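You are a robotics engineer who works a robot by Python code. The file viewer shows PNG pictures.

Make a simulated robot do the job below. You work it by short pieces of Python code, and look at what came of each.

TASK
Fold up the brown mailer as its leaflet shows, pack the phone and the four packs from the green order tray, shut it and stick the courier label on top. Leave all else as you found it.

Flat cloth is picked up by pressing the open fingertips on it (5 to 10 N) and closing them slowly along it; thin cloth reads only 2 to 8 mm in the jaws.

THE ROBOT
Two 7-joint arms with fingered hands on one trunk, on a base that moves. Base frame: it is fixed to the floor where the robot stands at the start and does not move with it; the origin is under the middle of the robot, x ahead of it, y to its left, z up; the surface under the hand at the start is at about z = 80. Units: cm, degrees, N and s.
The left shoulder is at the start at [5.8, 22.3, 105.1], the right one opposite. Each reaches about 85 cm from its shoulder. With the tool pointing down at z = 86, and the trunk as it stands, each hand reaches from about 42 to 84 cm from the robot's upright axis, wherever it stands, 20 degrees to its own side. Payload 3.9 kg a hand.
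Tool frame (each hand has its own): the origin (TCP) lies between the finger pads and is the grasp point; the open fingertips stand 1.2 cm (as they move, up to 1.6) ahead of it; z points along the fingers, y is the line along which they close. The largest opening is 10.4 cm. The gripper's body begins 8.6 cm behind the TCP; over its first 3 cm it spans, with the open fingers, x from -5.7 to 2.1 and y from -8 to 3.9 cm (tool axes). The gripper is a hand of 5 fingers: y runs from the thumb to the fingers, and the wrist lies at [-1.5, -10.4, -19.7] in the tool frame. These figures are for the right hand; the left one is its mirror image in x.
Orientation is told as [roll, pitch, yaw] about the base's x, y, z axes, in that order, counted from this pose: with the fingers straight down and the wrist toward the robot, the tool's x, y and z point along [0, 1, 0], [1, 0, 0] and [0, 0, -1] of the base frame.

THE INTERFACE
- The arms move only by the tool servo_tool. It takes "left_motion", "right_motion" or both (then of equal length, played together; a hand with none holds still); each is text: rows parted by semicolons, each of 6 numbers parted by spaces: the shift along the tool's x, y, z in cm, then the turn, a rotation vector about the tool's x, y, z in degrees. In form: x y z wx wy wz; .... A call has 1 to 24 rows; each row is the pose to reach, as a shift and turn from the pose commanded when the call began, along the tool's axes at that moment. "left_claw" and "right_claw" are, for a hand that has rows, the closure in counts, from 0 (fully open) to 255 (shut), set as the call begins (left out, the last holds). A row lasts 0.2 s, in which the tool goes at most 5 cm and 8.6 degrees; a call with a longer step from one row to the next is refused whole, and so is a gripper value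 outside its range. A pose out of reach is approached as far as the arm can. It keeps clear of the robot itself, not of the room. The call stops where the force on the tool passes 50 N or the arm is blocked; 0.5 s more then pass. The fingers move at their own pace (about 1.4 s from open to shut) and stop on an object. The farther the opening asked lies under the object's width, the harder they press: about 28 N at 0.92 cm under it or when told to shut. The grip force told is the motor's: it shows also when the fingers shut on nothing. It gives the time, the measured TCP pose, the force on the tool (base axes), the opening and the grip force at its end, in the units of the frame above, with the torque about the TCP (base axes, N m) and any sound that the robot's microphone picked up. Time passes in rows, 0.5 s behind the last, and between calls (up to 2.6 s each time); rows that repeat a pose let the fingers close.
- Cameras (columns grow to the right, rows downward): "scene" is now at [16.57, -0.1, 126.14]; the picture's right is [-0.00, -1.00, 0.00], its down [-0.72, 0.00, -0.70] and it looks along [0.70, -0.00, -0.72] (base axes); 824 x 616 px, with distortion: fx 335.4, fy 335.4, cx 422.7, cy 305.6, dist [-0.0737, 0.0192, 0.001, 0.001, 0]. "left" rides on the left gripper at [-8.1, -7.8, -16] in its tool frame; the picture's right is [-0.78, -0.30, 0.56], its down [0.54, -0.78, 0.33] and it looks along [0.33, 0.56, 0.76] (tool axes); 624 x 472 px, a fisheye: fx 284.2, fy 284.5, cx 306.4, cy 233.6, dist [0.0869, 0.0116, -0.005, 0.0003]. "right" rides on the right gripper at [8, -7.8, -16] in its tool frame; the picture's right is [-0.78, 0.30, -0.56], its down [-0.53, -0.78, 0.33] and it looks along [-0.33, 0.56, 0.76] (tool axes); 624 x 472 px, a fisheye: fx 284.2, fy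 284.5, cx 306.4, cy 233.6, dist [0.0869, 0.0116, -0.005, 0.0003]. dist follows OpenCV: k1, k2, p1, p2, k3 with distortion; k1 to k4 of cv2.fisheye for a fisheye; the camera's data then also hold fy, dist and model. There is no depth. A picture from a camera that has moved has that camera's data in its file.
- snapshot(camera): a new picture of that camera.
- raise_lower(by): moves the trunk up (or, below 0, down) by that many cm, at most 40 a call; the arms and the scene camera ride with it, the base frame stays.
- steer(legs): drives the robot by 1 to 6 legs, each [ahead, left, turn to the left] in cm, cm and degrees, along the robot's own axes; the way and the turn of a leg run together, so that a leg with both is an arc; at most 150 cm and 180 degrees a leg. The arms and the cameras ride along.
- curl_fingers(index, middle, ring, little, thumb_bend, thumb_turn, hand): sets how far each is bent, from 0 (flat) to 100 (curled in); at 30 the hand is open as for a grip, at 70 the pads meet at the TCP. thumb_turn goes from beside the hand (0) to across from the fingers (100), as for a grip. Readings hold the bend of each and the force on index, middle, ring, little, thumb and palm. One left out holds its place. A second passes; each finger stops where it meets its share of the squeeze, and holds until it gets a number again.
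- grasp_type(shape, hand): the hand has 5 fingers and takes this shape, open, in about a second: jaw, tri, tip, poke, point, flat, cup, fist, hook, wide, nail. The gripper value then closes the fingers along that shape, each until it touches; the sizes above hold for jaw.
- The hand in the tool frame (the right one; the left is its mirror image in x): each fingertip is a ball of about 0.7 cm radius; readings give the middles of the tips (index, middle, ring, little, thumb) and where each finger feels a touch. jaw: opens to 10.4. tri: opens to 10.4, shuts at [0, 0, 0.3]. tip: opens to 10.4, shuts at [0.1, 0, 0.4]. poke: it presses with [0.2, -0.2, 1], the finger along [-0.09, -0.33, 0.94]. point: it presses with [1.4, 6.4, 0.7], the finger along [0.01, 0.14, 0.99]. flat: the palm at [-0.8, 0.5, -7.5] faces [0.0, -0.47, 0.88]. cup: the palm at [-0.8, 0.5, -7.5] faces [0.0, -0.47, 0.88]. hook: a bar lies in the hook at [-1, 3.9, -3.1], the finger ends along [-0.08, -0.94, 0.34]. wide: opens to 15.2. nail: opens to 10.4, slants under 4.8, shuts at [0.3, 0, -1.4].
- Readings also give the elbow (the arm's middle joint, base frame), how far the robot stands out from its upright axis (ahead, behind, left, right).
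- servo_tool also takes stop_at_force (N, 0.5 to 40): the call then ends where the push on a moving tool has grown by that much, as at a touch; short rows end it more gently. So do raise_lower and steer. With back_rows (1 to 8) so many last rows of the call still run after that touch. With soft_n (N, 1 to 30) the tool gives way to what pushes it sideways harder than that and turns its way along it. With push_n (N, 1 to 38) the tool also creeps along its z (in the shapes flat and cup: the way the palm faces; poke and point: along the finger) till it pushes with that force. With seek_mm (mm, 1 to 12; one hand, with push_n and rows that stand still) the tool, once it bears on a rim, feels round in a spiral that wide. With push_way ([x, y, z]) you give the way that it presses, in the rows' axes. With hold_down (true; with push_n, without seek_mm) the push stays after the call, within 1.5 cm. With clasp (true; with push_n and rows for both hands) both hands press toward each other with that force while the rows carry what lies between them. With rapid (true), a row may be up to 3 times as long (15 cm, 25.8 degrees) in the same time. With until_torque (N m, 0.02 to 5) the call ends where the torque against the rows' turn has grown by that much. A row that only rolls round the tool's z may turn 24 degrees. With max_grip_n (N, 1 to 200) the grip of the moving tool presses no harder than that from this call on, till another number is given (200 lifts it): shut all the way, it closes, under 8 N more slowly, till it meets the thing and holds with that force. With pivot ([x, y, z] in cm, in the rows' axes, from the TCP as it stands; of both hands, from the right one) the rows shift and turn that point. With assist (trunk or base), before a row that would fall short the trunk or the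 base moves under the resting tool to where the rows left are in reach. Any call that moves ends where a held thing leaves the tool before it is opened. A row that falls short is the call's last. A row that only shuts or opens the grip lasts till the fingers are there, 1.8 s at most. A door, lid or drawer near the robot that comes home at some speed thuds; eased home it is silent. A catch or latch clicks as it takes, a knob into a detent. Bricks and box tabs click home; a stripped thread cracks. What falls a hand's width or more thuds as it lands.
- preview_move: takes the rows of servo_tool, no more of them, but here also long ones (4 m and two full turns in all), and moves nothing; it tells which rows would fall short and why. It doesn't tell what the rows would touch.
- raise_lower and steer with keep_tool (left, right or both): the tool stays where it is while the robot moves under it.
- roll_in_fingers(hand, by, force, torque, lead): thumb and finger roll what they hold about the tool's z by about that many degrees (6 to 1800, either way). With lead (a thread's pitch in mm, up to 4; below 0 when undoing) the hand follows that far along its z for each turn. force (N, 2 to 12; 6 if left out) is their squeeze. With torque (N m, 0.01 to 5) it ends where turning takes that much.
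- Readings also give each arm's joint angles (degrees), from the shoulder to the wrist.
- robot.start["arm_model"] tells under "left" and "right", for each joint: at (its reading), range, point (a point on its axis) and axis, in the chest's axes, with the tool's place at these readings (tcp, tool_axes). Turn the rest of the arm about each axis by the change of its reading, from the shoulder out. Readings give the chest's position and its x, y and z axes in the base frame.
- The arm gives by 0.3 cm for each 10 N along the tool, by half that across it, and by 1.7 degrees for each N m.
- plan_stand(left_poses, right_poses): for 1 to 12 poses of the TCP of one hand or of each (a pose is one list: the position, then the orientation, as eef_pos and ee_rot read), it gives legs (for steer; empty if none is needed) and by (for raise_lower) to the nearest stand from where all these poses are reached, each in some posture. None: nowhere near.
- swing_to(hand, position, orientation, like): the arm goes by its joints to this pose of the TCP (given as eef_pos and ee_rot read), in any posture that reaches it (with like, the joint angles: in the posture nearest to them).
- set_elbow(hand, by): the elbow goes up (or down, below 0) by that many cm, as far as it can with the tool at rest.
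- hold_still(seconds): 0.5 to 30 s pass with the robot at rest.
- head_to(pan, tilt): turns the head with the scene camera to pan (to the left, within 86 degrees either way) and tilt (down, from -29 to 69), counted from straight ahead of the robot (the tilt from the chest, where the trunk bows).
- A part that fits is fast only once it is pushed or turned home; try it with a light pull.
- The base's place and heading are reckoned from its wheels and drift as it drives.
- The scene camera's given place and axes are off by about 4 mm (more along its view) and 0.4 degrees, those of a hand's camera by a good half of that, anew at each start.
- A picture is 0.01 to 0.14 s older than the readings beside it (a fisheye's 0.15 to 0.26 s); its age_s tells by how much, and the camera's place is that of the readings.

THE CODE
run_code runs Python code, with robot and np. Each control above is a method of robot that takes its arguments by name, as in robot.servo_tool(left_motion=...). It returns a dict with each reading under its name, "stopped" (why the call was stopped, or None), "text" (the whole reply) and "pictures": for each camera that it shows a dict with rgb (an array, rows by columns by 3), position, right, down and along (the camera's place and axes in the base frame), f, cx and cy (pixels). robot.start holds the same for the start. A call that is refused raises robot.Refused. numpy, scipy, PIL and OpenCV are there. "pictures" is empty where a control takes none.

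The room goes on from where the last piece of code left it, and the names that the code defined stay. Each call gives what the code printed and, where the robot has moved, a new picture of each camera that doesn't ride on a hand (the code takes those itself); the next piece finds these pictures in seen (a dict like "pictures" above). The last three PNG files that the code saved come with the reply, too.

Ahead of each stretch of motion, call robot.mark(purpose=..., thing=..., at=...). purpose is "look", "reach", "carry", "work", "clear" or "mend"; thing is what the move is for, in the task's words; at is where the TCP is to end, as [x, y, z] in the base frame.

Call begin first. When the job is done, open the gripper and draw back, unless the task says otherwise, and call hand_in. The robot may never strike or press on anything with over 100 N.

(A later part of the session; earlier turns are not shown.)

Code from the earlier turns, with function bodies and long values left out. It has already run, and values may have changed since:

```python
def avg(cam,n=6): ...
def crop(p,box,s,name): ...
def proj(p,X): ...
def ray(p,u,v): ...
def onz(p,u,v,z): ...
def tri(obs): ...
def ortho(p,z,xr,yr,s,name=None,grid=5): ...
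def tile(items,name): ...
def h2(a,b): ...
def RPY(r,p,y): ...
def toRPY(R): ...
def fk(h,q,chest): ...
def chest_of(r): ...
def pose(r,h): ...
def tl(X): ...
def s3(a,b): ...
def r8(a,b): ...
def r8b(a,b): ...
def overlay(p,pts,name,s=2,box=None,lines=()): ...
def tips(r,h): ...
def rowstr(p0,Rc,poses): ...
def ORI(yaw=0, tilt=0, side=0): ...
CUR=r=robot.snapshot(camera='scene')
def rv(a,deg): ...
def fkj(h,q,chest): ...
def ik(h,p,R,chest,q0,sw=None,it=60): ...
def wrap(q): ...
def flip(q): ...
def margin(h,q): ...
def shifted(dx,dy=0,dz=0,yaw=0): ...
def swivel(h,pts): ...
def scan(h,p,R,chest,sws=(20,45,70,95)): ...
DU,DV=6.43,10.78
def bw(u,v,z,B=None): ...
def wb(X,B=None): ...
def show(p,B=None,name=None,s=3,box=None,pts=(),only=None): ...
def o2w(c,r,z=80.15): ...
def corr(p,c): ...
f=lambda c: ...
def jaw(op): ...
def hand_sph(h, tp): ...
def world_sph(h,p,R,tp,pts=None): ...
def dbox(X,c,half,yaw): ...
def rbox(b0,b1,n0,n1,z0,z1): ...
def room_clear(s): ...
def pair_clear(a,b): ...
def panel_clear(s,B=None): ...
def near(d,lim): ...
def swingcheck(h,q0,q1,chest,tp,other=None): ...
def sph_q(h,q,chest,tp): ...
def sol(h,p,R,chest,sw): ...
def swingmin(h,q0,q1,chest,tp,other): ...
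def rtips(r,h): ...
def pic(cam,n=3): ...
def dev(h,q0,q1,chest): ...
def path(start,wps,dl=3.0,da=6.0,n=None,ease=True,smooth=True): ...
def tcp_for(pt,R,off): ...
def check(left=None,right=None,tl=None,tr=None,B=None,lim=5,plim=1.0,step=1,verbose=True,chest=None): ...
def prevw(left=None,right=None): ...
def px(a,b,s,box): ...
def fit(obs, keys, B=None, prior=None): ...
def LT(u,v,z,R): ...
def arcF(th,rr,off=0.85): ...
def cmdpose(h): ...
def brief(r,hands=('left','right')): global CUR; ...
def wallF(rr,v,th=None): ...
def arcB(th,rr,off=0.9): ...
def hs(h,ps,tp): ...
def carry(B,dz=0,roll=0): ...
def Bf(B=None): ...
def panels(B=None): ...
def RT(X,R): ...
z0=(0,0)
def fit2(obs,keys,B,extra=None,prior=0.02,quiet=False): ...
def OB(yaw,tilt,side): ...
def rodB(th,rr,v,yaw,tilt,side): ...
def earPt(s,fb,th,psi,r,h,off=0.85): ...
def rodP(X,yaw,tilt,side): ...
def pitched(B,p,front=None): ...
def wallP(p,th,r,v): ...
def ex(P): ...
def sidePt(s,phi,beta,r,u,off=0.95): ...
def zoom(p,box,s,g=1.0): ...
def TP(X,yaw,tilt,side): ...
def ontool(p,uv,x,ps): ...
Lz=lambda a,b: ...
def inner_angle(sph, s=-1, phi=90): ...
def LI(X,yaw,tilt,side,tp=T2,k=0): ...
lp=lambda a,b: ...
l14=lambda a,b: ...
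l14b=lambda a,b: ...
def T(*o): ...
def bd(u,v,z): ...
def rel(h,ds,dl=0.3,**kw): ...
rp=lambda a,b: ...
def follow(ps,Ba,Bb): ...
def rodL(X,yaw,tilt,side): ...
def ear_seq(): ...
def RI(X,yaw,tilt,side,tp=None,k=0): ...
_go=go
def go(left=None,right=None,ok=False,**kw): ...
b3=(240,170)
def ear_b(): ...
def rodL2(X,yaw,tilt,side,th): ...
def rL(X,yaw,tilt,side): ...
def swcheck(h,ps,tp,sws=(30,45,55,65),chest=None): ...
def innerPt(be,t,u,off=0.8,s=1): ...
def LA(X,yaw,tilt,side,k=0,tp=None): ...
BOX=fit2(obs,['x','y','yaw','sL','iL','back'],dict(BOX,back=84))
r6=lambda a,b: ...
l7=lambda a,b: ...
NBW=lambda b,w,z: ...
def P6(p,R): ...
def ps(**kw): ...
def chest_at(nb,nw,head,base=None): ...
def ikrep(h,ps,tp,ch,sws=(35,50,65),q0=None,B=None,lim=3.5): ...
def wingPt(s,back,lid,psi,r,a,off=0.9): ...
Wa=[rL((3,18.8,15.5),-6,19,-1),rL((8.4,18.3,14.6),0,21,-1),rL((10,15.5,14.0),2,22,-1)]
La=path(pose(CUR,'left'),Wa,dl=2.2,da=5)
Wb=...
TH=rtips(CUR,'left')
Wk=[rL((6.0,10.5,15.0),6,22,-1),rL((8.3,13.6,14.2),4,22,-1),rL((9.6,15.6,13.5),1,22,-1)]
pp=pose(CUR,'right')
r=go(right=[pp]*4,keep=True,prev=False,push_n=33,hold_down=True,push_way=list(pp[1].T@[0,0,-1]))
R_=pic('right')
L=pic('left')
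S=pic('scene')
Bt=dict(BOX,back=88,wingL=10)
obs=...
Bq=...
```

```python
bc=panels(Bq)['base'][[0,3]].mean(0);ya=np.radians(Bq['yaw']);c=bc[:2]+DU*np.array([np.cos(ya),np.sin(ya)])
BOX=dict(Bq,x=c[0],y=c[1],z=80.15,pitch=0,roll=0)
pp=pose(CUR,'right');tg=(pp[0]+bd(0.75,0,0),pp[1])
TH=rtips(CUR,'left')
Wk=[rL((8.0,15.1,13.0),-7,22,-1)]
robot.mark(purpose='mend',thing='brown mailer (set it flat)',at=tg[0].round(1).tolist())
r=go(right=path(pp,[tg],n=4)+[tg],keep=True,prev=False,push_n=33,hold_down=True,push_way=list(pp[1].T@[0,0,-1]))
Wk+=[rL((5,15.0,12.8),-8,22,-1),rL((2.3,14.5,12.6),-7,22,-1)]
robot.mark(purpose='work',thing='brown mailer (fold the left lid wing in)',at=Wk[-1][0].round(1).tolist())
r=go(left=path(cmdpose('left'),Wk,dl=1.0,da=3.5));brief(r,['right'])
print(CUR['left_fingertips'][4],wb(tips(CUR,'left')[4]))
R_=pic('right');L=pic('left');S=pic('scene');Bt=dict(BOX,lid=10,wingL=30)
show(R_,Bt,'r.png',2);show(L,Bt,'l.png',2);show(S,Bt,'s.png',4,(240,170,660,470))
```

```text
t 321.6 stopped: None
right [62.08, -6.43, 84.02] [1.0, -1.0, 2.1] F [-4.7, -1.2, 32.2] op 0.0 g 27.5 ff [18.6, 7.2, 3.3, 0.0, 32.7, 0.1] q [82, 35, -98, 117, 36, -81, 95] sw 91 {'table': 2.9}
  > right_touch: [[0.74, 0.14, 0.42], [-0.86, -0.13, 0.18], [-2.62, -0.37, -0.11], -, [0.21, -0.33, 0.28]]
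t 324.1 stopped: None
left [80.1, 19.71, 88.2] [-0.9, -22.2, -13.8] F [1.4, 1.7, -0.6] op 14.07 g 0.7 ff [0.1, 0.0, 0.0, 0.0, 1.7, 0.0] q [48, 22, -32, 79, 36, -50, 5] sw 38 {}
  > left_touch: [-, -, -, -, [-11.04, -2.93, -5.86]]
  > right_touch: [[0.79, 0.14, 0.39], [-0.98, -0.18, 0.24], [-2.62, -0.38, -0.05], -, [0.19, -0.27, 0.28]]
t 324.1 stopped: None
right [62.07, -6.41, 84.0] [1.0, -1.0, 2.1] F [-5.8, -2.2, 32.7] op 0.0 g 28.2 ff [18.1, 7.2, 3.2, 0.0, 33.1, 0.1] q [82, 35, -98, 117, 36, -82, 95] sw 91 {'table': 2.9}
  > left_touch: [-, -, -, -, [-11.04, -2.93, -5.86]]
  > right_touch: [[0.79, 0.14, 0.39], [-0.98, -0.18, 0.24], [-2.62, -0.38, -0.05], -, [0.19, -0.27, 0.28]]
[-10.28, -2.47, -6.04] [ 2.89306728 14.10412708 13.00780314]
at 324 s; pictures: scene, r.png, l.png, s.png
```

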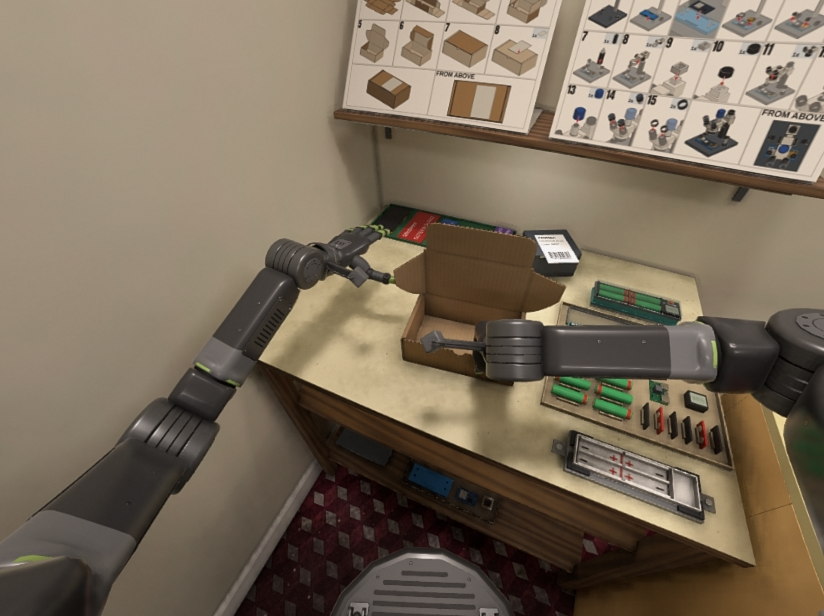

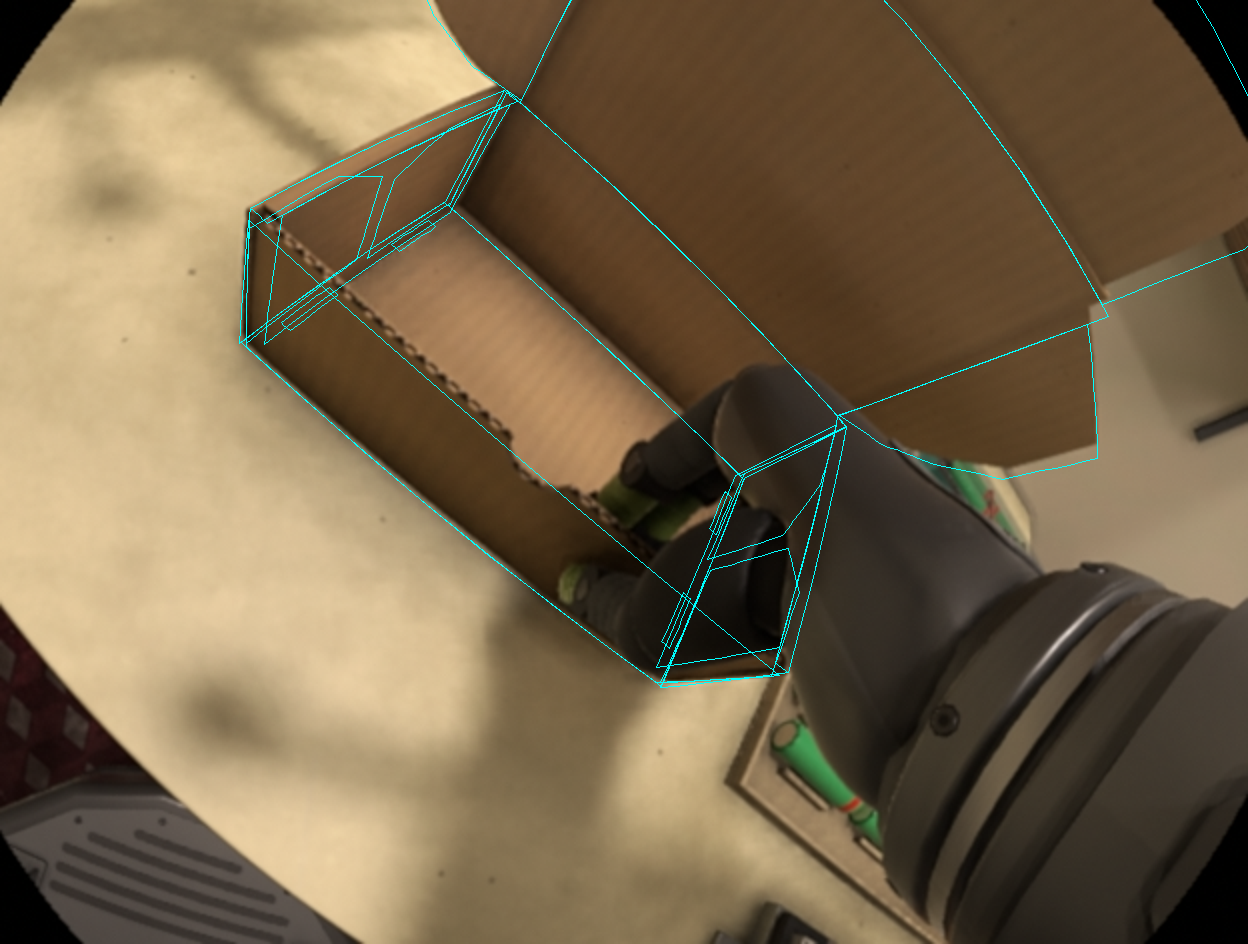

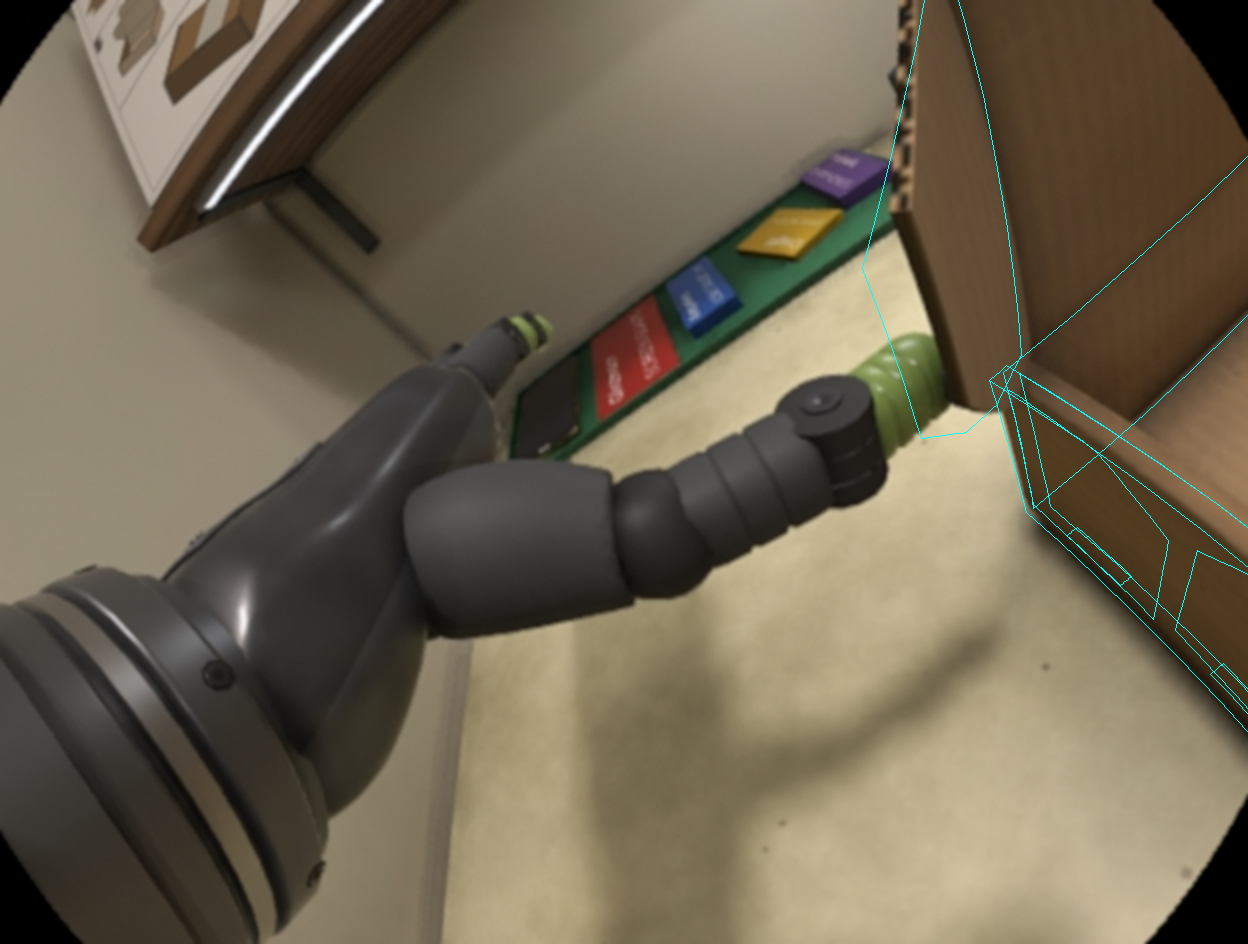

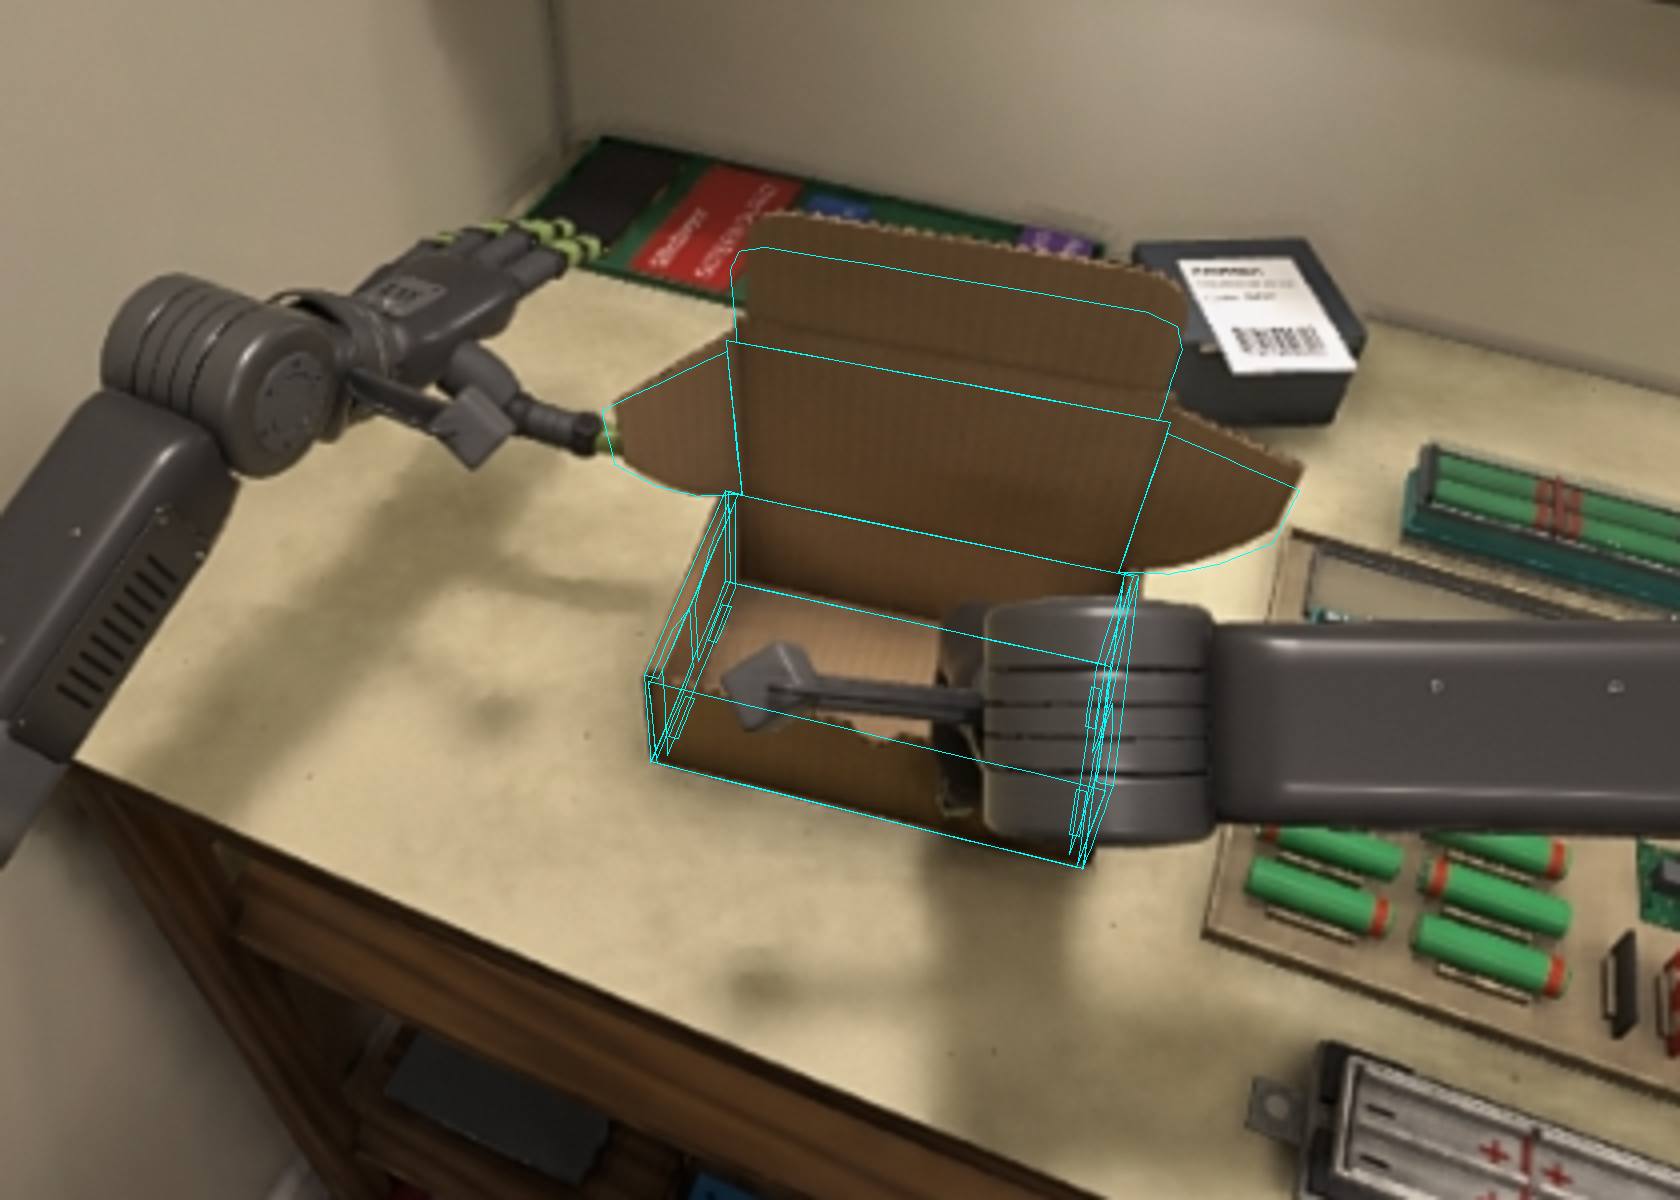

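```python
import inspect
print(BOX)
S=pic('scene',1); L_=pic('left',1); R_=pic('right',1)
show(S,BOX,'s.png',4,(240,170,660,470)); show(L_,BOX,'l.png',2); show(R_,BOX,'r.png',2)
```

```text
{'x': np.float64(68.58906362455883), 'y': np.float64(-2.7235582667535154), 'yaw': -6.98, 'z': 80.15, 'front': 87.15, 'back': 92.69, 'lid': 2.33, 'flap': 0, 'wingL': 7.56, 'wingR': 0, 'efL': 90, 'efR': 90, 'ebL': 90, 'ebR': 90, 'sL': 90, 'sR': 90, 'iL': 180, 'iR': 180, 'roll': 0, 'pitch': 0}
at 324 s; pictures: s.png, l.png, r.png
```

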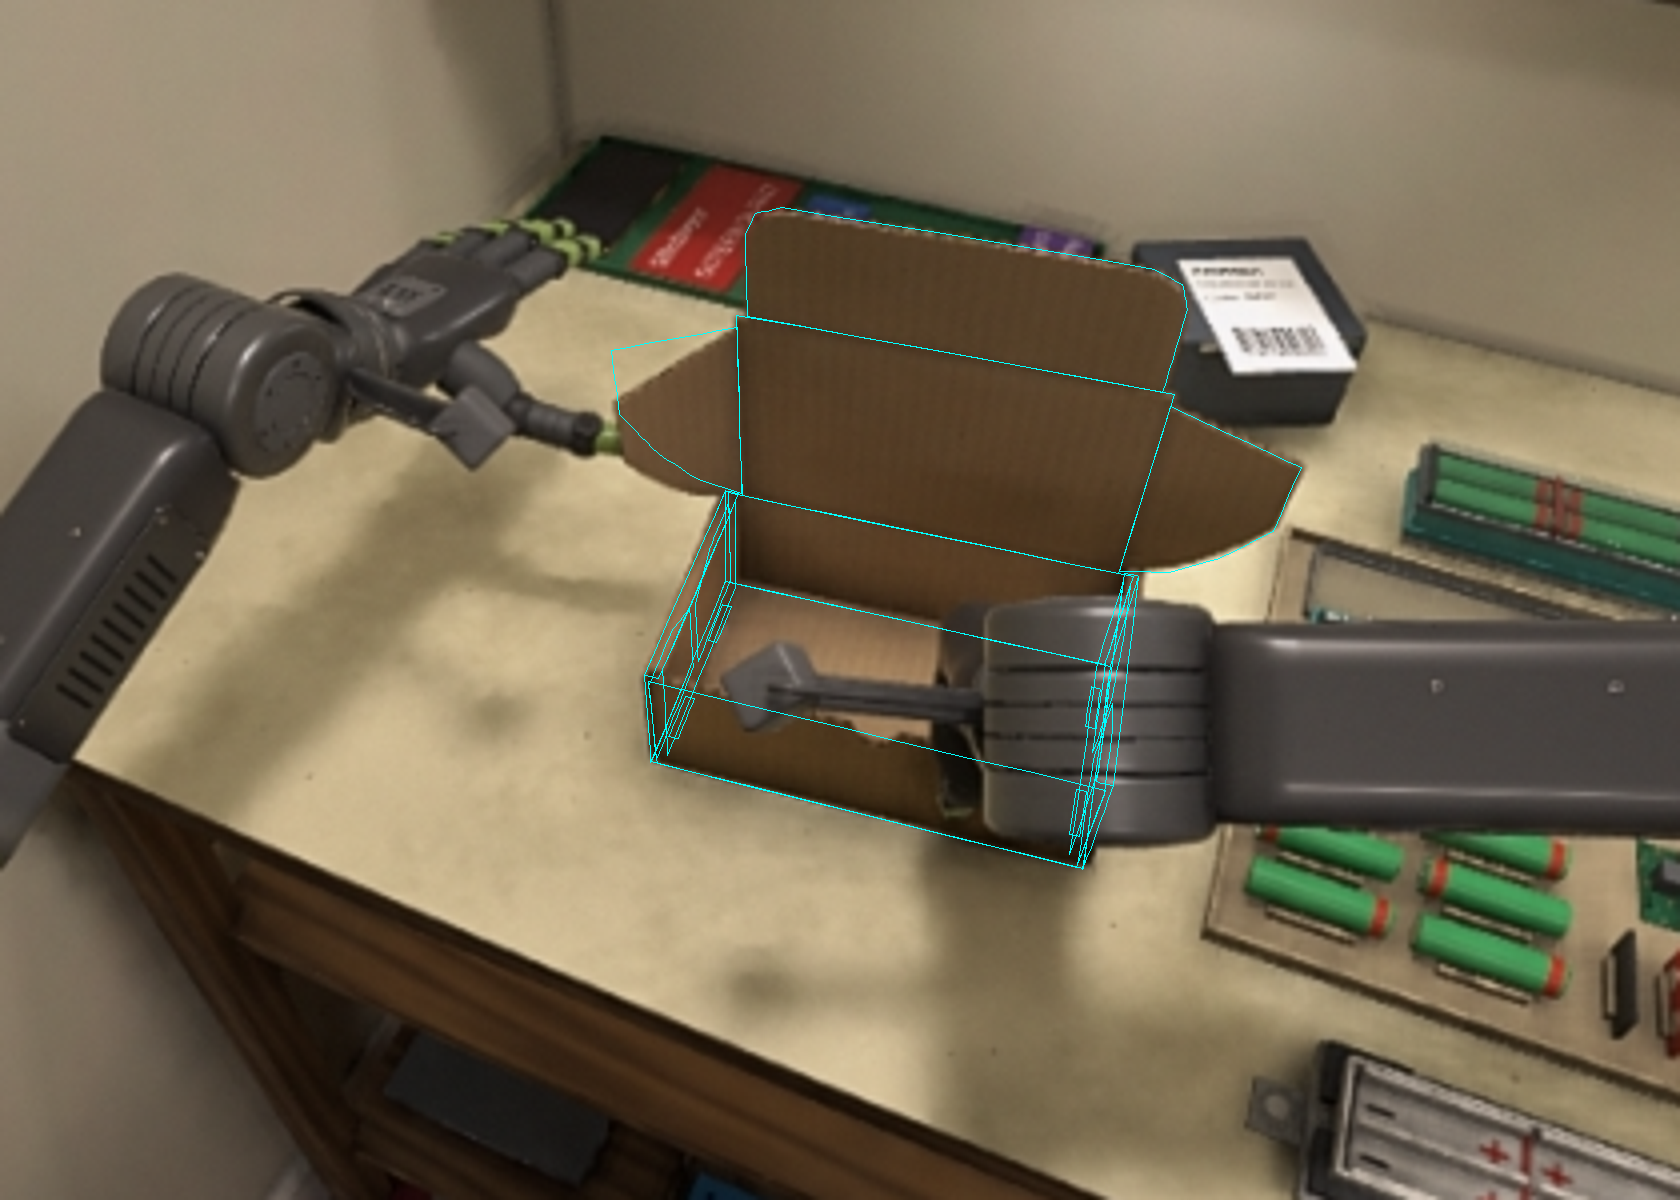

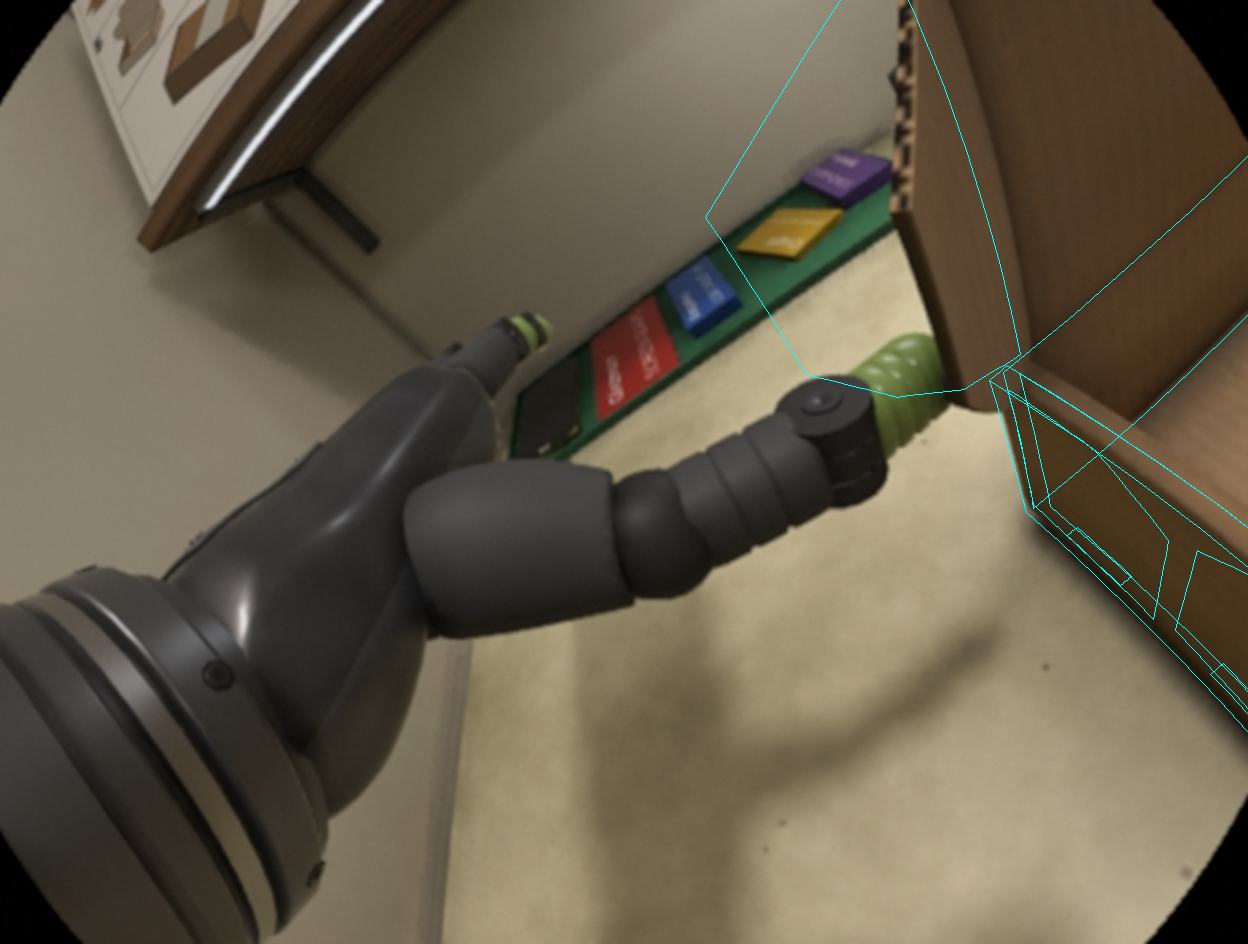

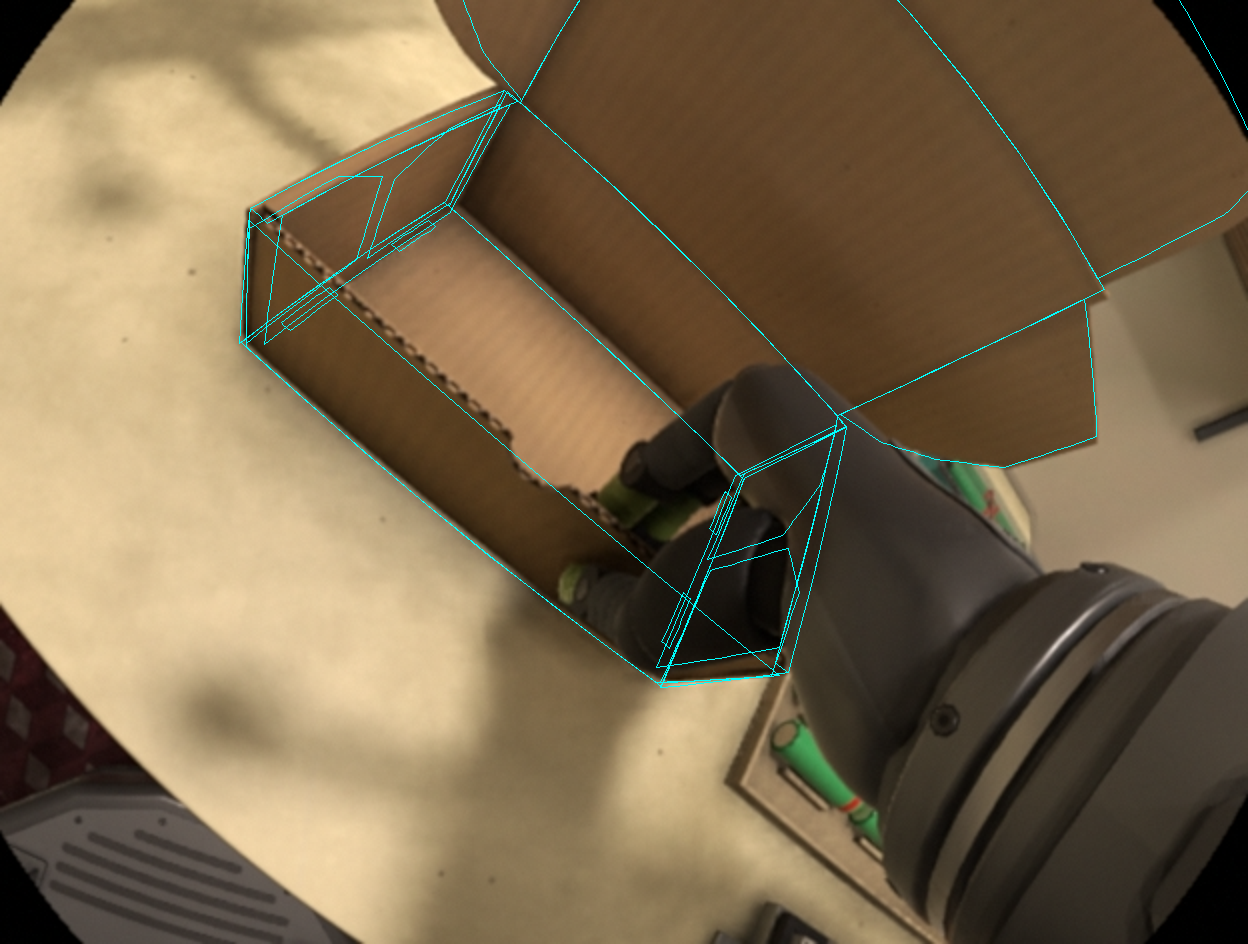

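```python
import linecache
ks=sorted([int(k[4:]) for k in linecache.cache if k.startswith('code') and k[4:].isdigit()])
print(ks[-8:])
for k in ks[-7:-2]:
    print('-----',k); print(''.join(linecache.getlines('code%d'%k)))
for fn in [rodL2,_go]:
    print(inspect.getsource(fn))
TH=rtips(CUR,'left'); print(TH, wb(tips(CUR,'left')[4]))
```

```text
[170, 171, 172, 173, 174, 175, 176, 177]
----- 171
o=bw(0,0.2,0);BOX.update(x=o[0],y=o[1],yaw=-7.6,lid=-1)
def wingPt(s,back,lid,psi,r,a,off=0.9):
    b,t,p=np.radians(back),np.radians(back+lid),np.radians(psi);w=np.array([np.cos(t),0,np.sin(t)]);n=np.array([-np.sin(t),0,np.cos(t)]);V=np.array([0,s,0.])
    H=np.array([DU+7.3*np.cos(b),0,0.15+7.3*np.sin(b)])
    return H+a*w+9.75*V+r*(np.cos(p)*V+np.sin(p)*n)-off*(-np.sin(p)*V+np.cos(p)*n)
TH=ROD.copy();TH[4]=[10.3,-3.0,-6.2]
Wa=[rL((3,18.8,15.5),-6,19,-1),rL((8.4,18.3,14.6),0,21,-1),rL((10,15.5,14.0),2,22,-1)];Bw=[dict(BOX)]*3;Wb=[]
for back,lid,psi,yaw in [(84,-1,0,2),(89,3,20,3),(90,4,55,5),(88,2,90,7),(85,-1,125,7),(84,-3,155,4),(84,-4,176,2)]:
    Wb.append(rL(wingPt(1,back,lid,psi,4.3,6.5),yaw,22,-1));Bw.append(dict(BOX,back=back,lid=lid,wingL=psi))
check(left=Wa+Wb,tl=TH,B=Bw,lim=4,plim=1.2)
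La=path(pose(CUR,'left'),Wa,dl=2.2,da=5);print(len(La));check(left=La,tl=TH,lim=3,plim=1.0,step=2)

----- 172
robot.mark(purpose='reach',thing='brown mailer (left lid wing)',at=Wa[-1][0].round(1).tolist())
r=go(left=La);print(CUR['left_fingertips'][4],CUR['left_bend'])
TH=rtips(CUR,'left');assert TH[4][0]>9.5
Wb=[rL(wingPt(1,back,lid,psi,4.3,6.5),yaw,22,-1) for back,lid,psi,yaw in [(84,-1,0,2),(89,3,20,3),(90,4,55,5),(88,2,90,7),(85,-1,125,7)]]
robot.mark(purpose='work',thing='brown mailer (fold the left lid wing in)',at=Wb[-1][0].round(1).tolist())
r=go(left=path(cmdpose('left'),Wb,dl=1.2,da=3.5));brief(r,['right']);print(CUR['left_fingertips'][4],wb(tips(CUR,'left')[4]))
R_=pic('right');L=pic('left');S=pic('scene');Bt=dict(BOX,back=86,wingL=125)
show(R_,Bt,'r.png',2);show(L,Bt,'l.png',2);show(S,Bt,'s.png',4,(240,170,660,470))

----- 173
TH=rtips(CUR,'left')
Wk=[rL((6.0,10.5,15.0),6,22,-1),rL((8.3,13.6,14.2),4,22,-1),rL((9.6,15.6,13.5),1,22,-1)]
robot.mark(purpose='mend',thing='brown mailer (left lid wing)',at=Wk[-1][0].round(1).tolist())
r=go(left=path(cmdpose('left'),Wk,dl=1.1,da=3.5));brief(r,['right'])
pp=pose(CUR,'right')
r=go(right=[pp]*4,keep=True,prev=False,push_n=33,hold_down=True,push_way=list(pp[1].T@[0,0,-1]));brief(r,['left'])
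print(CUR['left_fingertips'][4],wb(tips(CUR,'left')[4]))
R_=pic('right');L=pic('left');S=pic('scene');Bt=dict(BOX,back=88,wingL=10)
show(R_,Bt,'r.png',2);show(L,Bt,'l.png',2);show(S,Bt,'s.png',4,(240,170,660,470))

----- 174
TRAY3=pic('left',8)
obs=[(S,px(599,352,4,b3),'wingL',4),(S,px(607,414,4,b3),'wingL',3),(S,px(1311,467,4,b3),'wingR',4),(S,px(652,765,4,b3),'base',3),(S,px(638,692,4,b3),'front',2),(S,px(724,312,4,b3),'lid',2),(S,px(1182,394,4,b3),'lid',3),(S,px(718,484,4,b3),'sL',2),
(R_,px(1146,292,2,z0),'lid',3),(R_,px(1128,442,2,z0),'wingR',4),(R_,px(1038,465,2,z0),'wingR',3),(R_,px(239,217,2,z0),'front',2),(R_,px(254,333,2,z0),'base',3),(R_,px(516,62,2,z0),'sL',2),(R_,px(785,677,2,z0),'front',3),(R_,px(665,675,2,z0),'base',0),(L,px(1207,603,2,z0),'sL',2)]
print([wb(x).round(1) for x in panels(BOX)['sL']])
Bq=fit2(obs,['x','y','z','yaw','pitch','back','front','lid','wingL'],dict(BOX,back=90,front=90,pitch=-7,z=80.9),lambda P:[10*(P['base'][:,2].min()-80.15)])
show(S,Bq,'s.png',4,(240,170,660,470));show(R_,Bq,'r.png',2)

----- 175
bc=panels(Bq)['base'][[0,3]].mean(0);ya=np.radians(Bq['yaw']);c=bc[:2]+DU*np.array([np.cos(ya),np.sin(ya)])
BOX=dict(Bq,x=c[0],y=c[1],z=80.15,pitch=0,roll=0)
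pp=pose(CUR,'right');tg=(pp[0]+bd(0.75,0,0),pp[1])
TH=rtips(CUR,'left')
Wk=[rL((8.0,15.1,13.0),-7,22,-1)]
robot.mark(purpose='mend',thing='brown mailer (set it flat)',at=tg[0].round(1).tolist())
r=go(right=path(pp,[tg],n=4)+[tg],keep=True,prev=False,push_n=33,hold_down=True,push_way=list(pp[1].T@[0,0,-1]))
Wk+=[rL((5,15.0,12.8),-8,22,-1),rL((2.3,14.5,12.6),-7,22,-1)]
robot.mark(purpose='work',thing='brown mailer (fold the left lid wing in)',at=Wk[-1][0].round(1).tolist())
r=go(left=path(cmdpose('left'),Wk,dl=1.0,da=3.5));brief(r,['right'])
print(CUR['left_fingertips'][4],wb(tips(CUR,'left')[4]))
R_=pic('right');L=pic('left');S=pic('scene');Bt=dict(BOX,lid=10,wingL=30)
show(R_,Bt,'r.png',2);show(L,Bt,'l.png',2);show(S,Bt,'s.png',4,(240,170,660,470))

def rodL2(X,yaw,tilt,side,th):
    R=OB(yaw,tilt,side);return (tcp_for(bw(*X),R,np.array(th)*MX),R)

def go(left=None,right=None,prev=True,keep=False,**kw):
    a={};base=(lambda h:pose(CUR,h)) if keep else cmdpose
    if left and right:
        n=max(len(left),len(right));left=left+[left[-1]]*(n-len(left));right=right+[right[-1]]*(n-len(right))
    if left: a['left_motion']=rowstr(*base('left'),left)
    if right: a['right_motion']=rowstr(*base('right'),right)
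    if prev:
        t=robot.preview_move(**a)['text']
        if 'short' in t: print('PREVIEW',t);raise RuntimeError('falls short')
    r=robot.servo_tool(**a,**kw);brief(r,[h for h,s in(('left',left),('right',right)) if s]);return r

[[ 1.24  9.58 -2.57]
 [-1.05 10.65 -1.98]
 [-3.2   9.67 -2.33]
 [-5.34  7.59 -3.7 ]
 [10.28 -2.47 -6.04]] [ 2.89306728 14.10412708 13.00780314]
at 324 s; pictures: none, as the robot has not moved
```

```python
obs=[(S,px(614,405,4,b3),'wingL',4),(S,px(626,462,4,b3),'wingL',3),(S,px(1303,467,4,b3),'wingR',4),(S,px(652,763,4,b3),'base',3),(S,px(645,676,4,b3),'front',2),(S,px(737,316,4,b3),'lid',2),(S,px(1176,394,4,b3),'lid',3),(S,px(726,491,4,b3),'sL',2),
(R_,px(1108,297,2,z0),'lid',3),(R_,px(1097,437,2,z0),'wingR',4),(R_,px(1005,466,2,z0),'wingR',3),(R_,px(250,208,2,z0),'front',2),(R_,px(243,343,2,z0),'base',3),(R_,px(503,88,2,z0),'sL',2),(R_,px(785,673,2,z0),'front',3),(R_,px(662,685,2,z0),'base',0),(L_,px(900,210,2,z0),'wingL',3)]
Bq=fit2(obs,['x','y','yaw','back','front','lid','wingL'],dict(BOX,wingL=45,front=90))
print(wb(panels(Bq)['wingL'][3],Bq),wb(panels(Bq)['wingL'][4],Bq),wb(tips(CUR,'left')[4],Bq))
print(np.round([wb(x,Bq) for x in panels(dict(Bq,wingL=0,lid=0,back=90))['wingL']],1))
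show(S,Bq,'s.png',4,(240,170,660,470)); show(L_,Bq,'l.png',2)
for psi in [45,60,90,125,155,176]:
    print(psi,wingPt(1,Bq['back'],Bq['lid'],psi,4.6,6).round(1))
```

```text
{'x': 68.59, 'y': -2.78, 'yaw': -7.25, 'back': 88.51, 'front': 88.42, 'lid': 9.02, 'wingL': 32.45} res [[0.1, -4.0], [-0.5, -3.0], [-0.1, 0.3], [0.1, -0.5], [1.4, 0.6], [0.4, -0.1], [0.0, 0.6], [0.3, -0.2], [-2.0, -2.0], [-0.2, 0.2], [-0.2, -0.3], [3.2, 4.7], [-0.1, -0.6], [1.9, 1.9], [-2.1, 0.1], [-0.4, 1.2], [0.2, 95.4]]
[ 2.69357118 14.89754604 12.17377283] [ 2.13007642 14.89754604 16.43669128] [ 2.81851949 14.173476   13.00780314]
[[ 6.4  9.7  7.6]
 [ 6.4 12.   8.3]
 [ 6.4 14.  10. ]
 [ 6.4 15.8 12.7]
 [ 6.4 15.8 17. ]
 [ 6.4  9.7 19. ]]
45 [ 3.2 13.6 13.1]
60 [ 2.3 12.8 12.9]
90 [ 1.3 10.6 12.8]
125 [ 1.6  7.8 12.8]
155 [ 3.1  6.  13. ]
176 [ 4.6  5.2 13.2]
at 324 s; pictures: s.png, l.png
```

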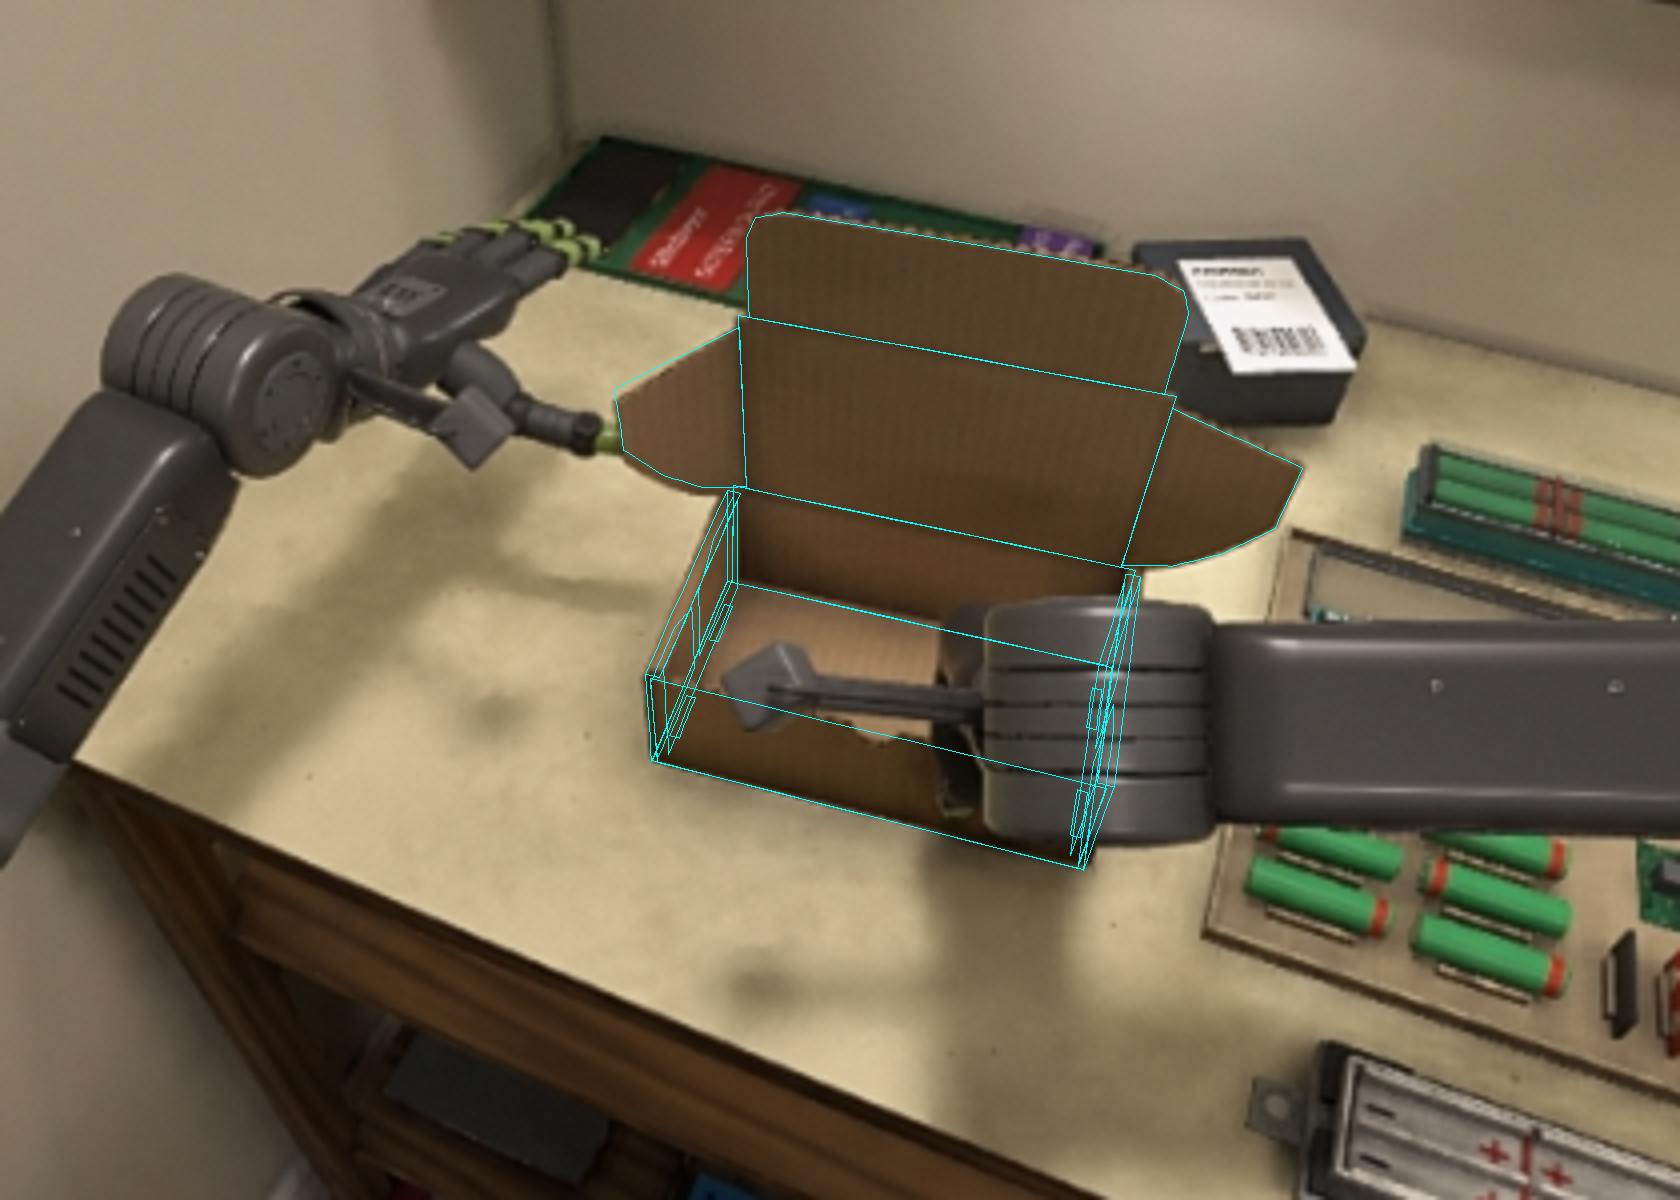

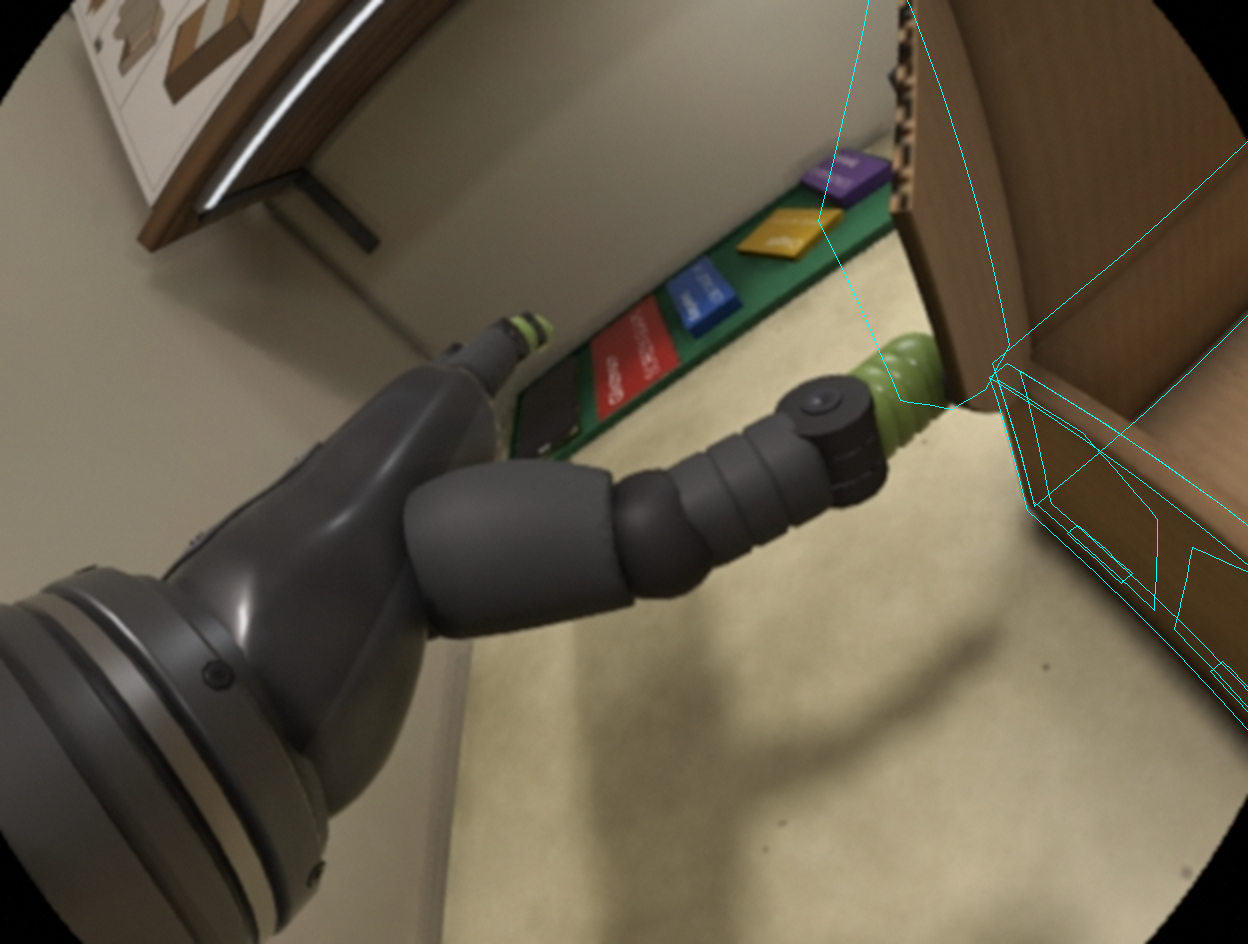

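```python
obs[-1]=(L_,px(900,210,2,z0),'wingL',4); obs.append((L_,px(950,400,2,z0),'wingL',3))
Bq=fit2(obs,['x','y','yaw','back','front','lid','wingL'],dict(BOX,wingL=45,front=90))
print(wb(panels(Bq)['wingL'][3],Bq),wb(panels(Bq)['wingL'][4],Bq),wb(tips(CUR,'left')[4],Bq))
BOX=dict(Bq)
Wb=[];Bw=[]
for back,lid,psi,r,a,yaw in [(91,4,60,4.8,6.2,-5),(91,3,90,4.6,6.3,0),(91,1,125,4.6,6.4,4),(92,-1,155,4.6,6.5,4),(92,-2,174,4.6,6.5,2)]:
    X=wingPt(1,back,lid,psi,r,a);print(psi,X.round(1));Wb.append(rL(X,yaw,22,-1));Bw.append(dict(BOX,back=back,lid=lid,wingL=psi))
check(left=Wb,tl=TH,B=Bw,lim=4,plim=1.5)
print(pose(CUR,'left')[0],cmdpose('left')[0])
```

```text
{'x': 68.59, 'y': -2.78, 'yaw': -7.27, 'back': 88.02, 'front': 88.42, 'lid': 9.85, 'wingL': 43.52} res [[2.1, 0.4], [1.5, 1.2], [-0.1, 0.3], [0.1, -0.6], [1.4, 0.6], [0.4, -0.0], [0.0, 0.7], [0.4, -0.2], [-2.1, -1.9], [-0.3, 0.2], [-0.3, -0.4], [3.2, 4.6], [-0.1, -0.7], [2.0, 1.9], [-2.2, 0.1], [-0.5, 1.2], [-2.1, 0.2], [4.7, 2.0]]
[ 1.80926116 14.17331768 12.02150603] [ 1.2204798  14.17331768 16.28100559] [ 2.81357184 14.17445898 13.00780314]
60 [ 2.1 12.9 13.3]
90 [ 1.3 10.6 13.4]
125 [ 1.8  7.8 13.7]
155 [ 3.3  6.  13.9]
174 [ 4.8  5.3 13.9]
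0  l:[79.  18.7 88.5] {}{'wingL': (0.1, 28)} pair 11.2
1  l:[77.1 17.1 88.6] {}{'wingL': (0.1, 28)} pair 8.0
2  l:[76.6 14.7 88.9] {}{'wingL': (0.0, 28)} pair 5.7
3  l:[77.8 12.6 89.1] {}{'wingL': (0.1, 28)} pair 5.8
4  l:[79.6 11.5 89.1] {}{'lid': (0.5, 28), 'wingL': (0.1, 28)} pair 7.0
[80.1  19.71 88.2 ] [80.1  19.71 88.2 ]
at 324 s; pictures: none, as the robot has not moved
```

```python
robot.mark(purpose='work',thing='brown mailer (fold the left lid wing in)',at=Wb[2][0].round(1).tolist())
r=go(left=path(cmdpose('left'),Wb[:3],dl=0.9,da=3.5));brief(r,['right'])
print(CUR['left_fingertips'][4],wb(tips(CUR,'left')[4]))
R_=pic('right');L=pic('left');S=pic('scene');Bt=dict(BOX,back=91,lid=1,wingL=125)
show(R_,Bt,'r.png',2);show(L,Bt,'l.png',2);show(S,Bt,'s.png',4,(240,170,660,470))
```

```text
t 327.3 stopped: None
left [76.66, 14.61, 88.57] [-1.3, -22.1, -3.2] F [1.6, 1.1, 0.3] op 14.33 g 0.4 ff [0.0, 0.0, 0.1, 0.0, 1.3, 0.0] q [42, 16, -33, 92, 12, -62, 26] sw 33 {}
  > left_touch: [-, -, -, -, [-11.13, -1.82, -7.33]]
  > right_touch: [[0.78, 0.05, 0.37], [-0.75, -0.08, 0.24], [-2.7, -0.38, -0.11], -, [0.19, -0.29, 0.21]]
t 327.3 stopped: None
right [62.14, -6.58, 84.14] [1.0, -1.0, 2.1] F [-4.0, -2.8, 30.5] op 0.0 g 27.8 ff [18.4, 7.6, 3.5, 0.0, 32.5, 0.1] q [82, 35, -98, 116, 36, -81, 95] sw 91 {}
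  > left_touch: [-, -, -, -, [-11.13, -1.82, -7.33]]
  > right_touch: [[0.78, 0.05, 0.37], [-0.75, -0.08, 0.24], [-2.7, -0.38, -0.11], -, [0.19, -0.29, 0.21]]
[-10.49, -2.05, -7.44] [ 1.76162388  7.63915511 14.91084365]
at 328 s; pictures: scene, r.png, l.png, s.png
```

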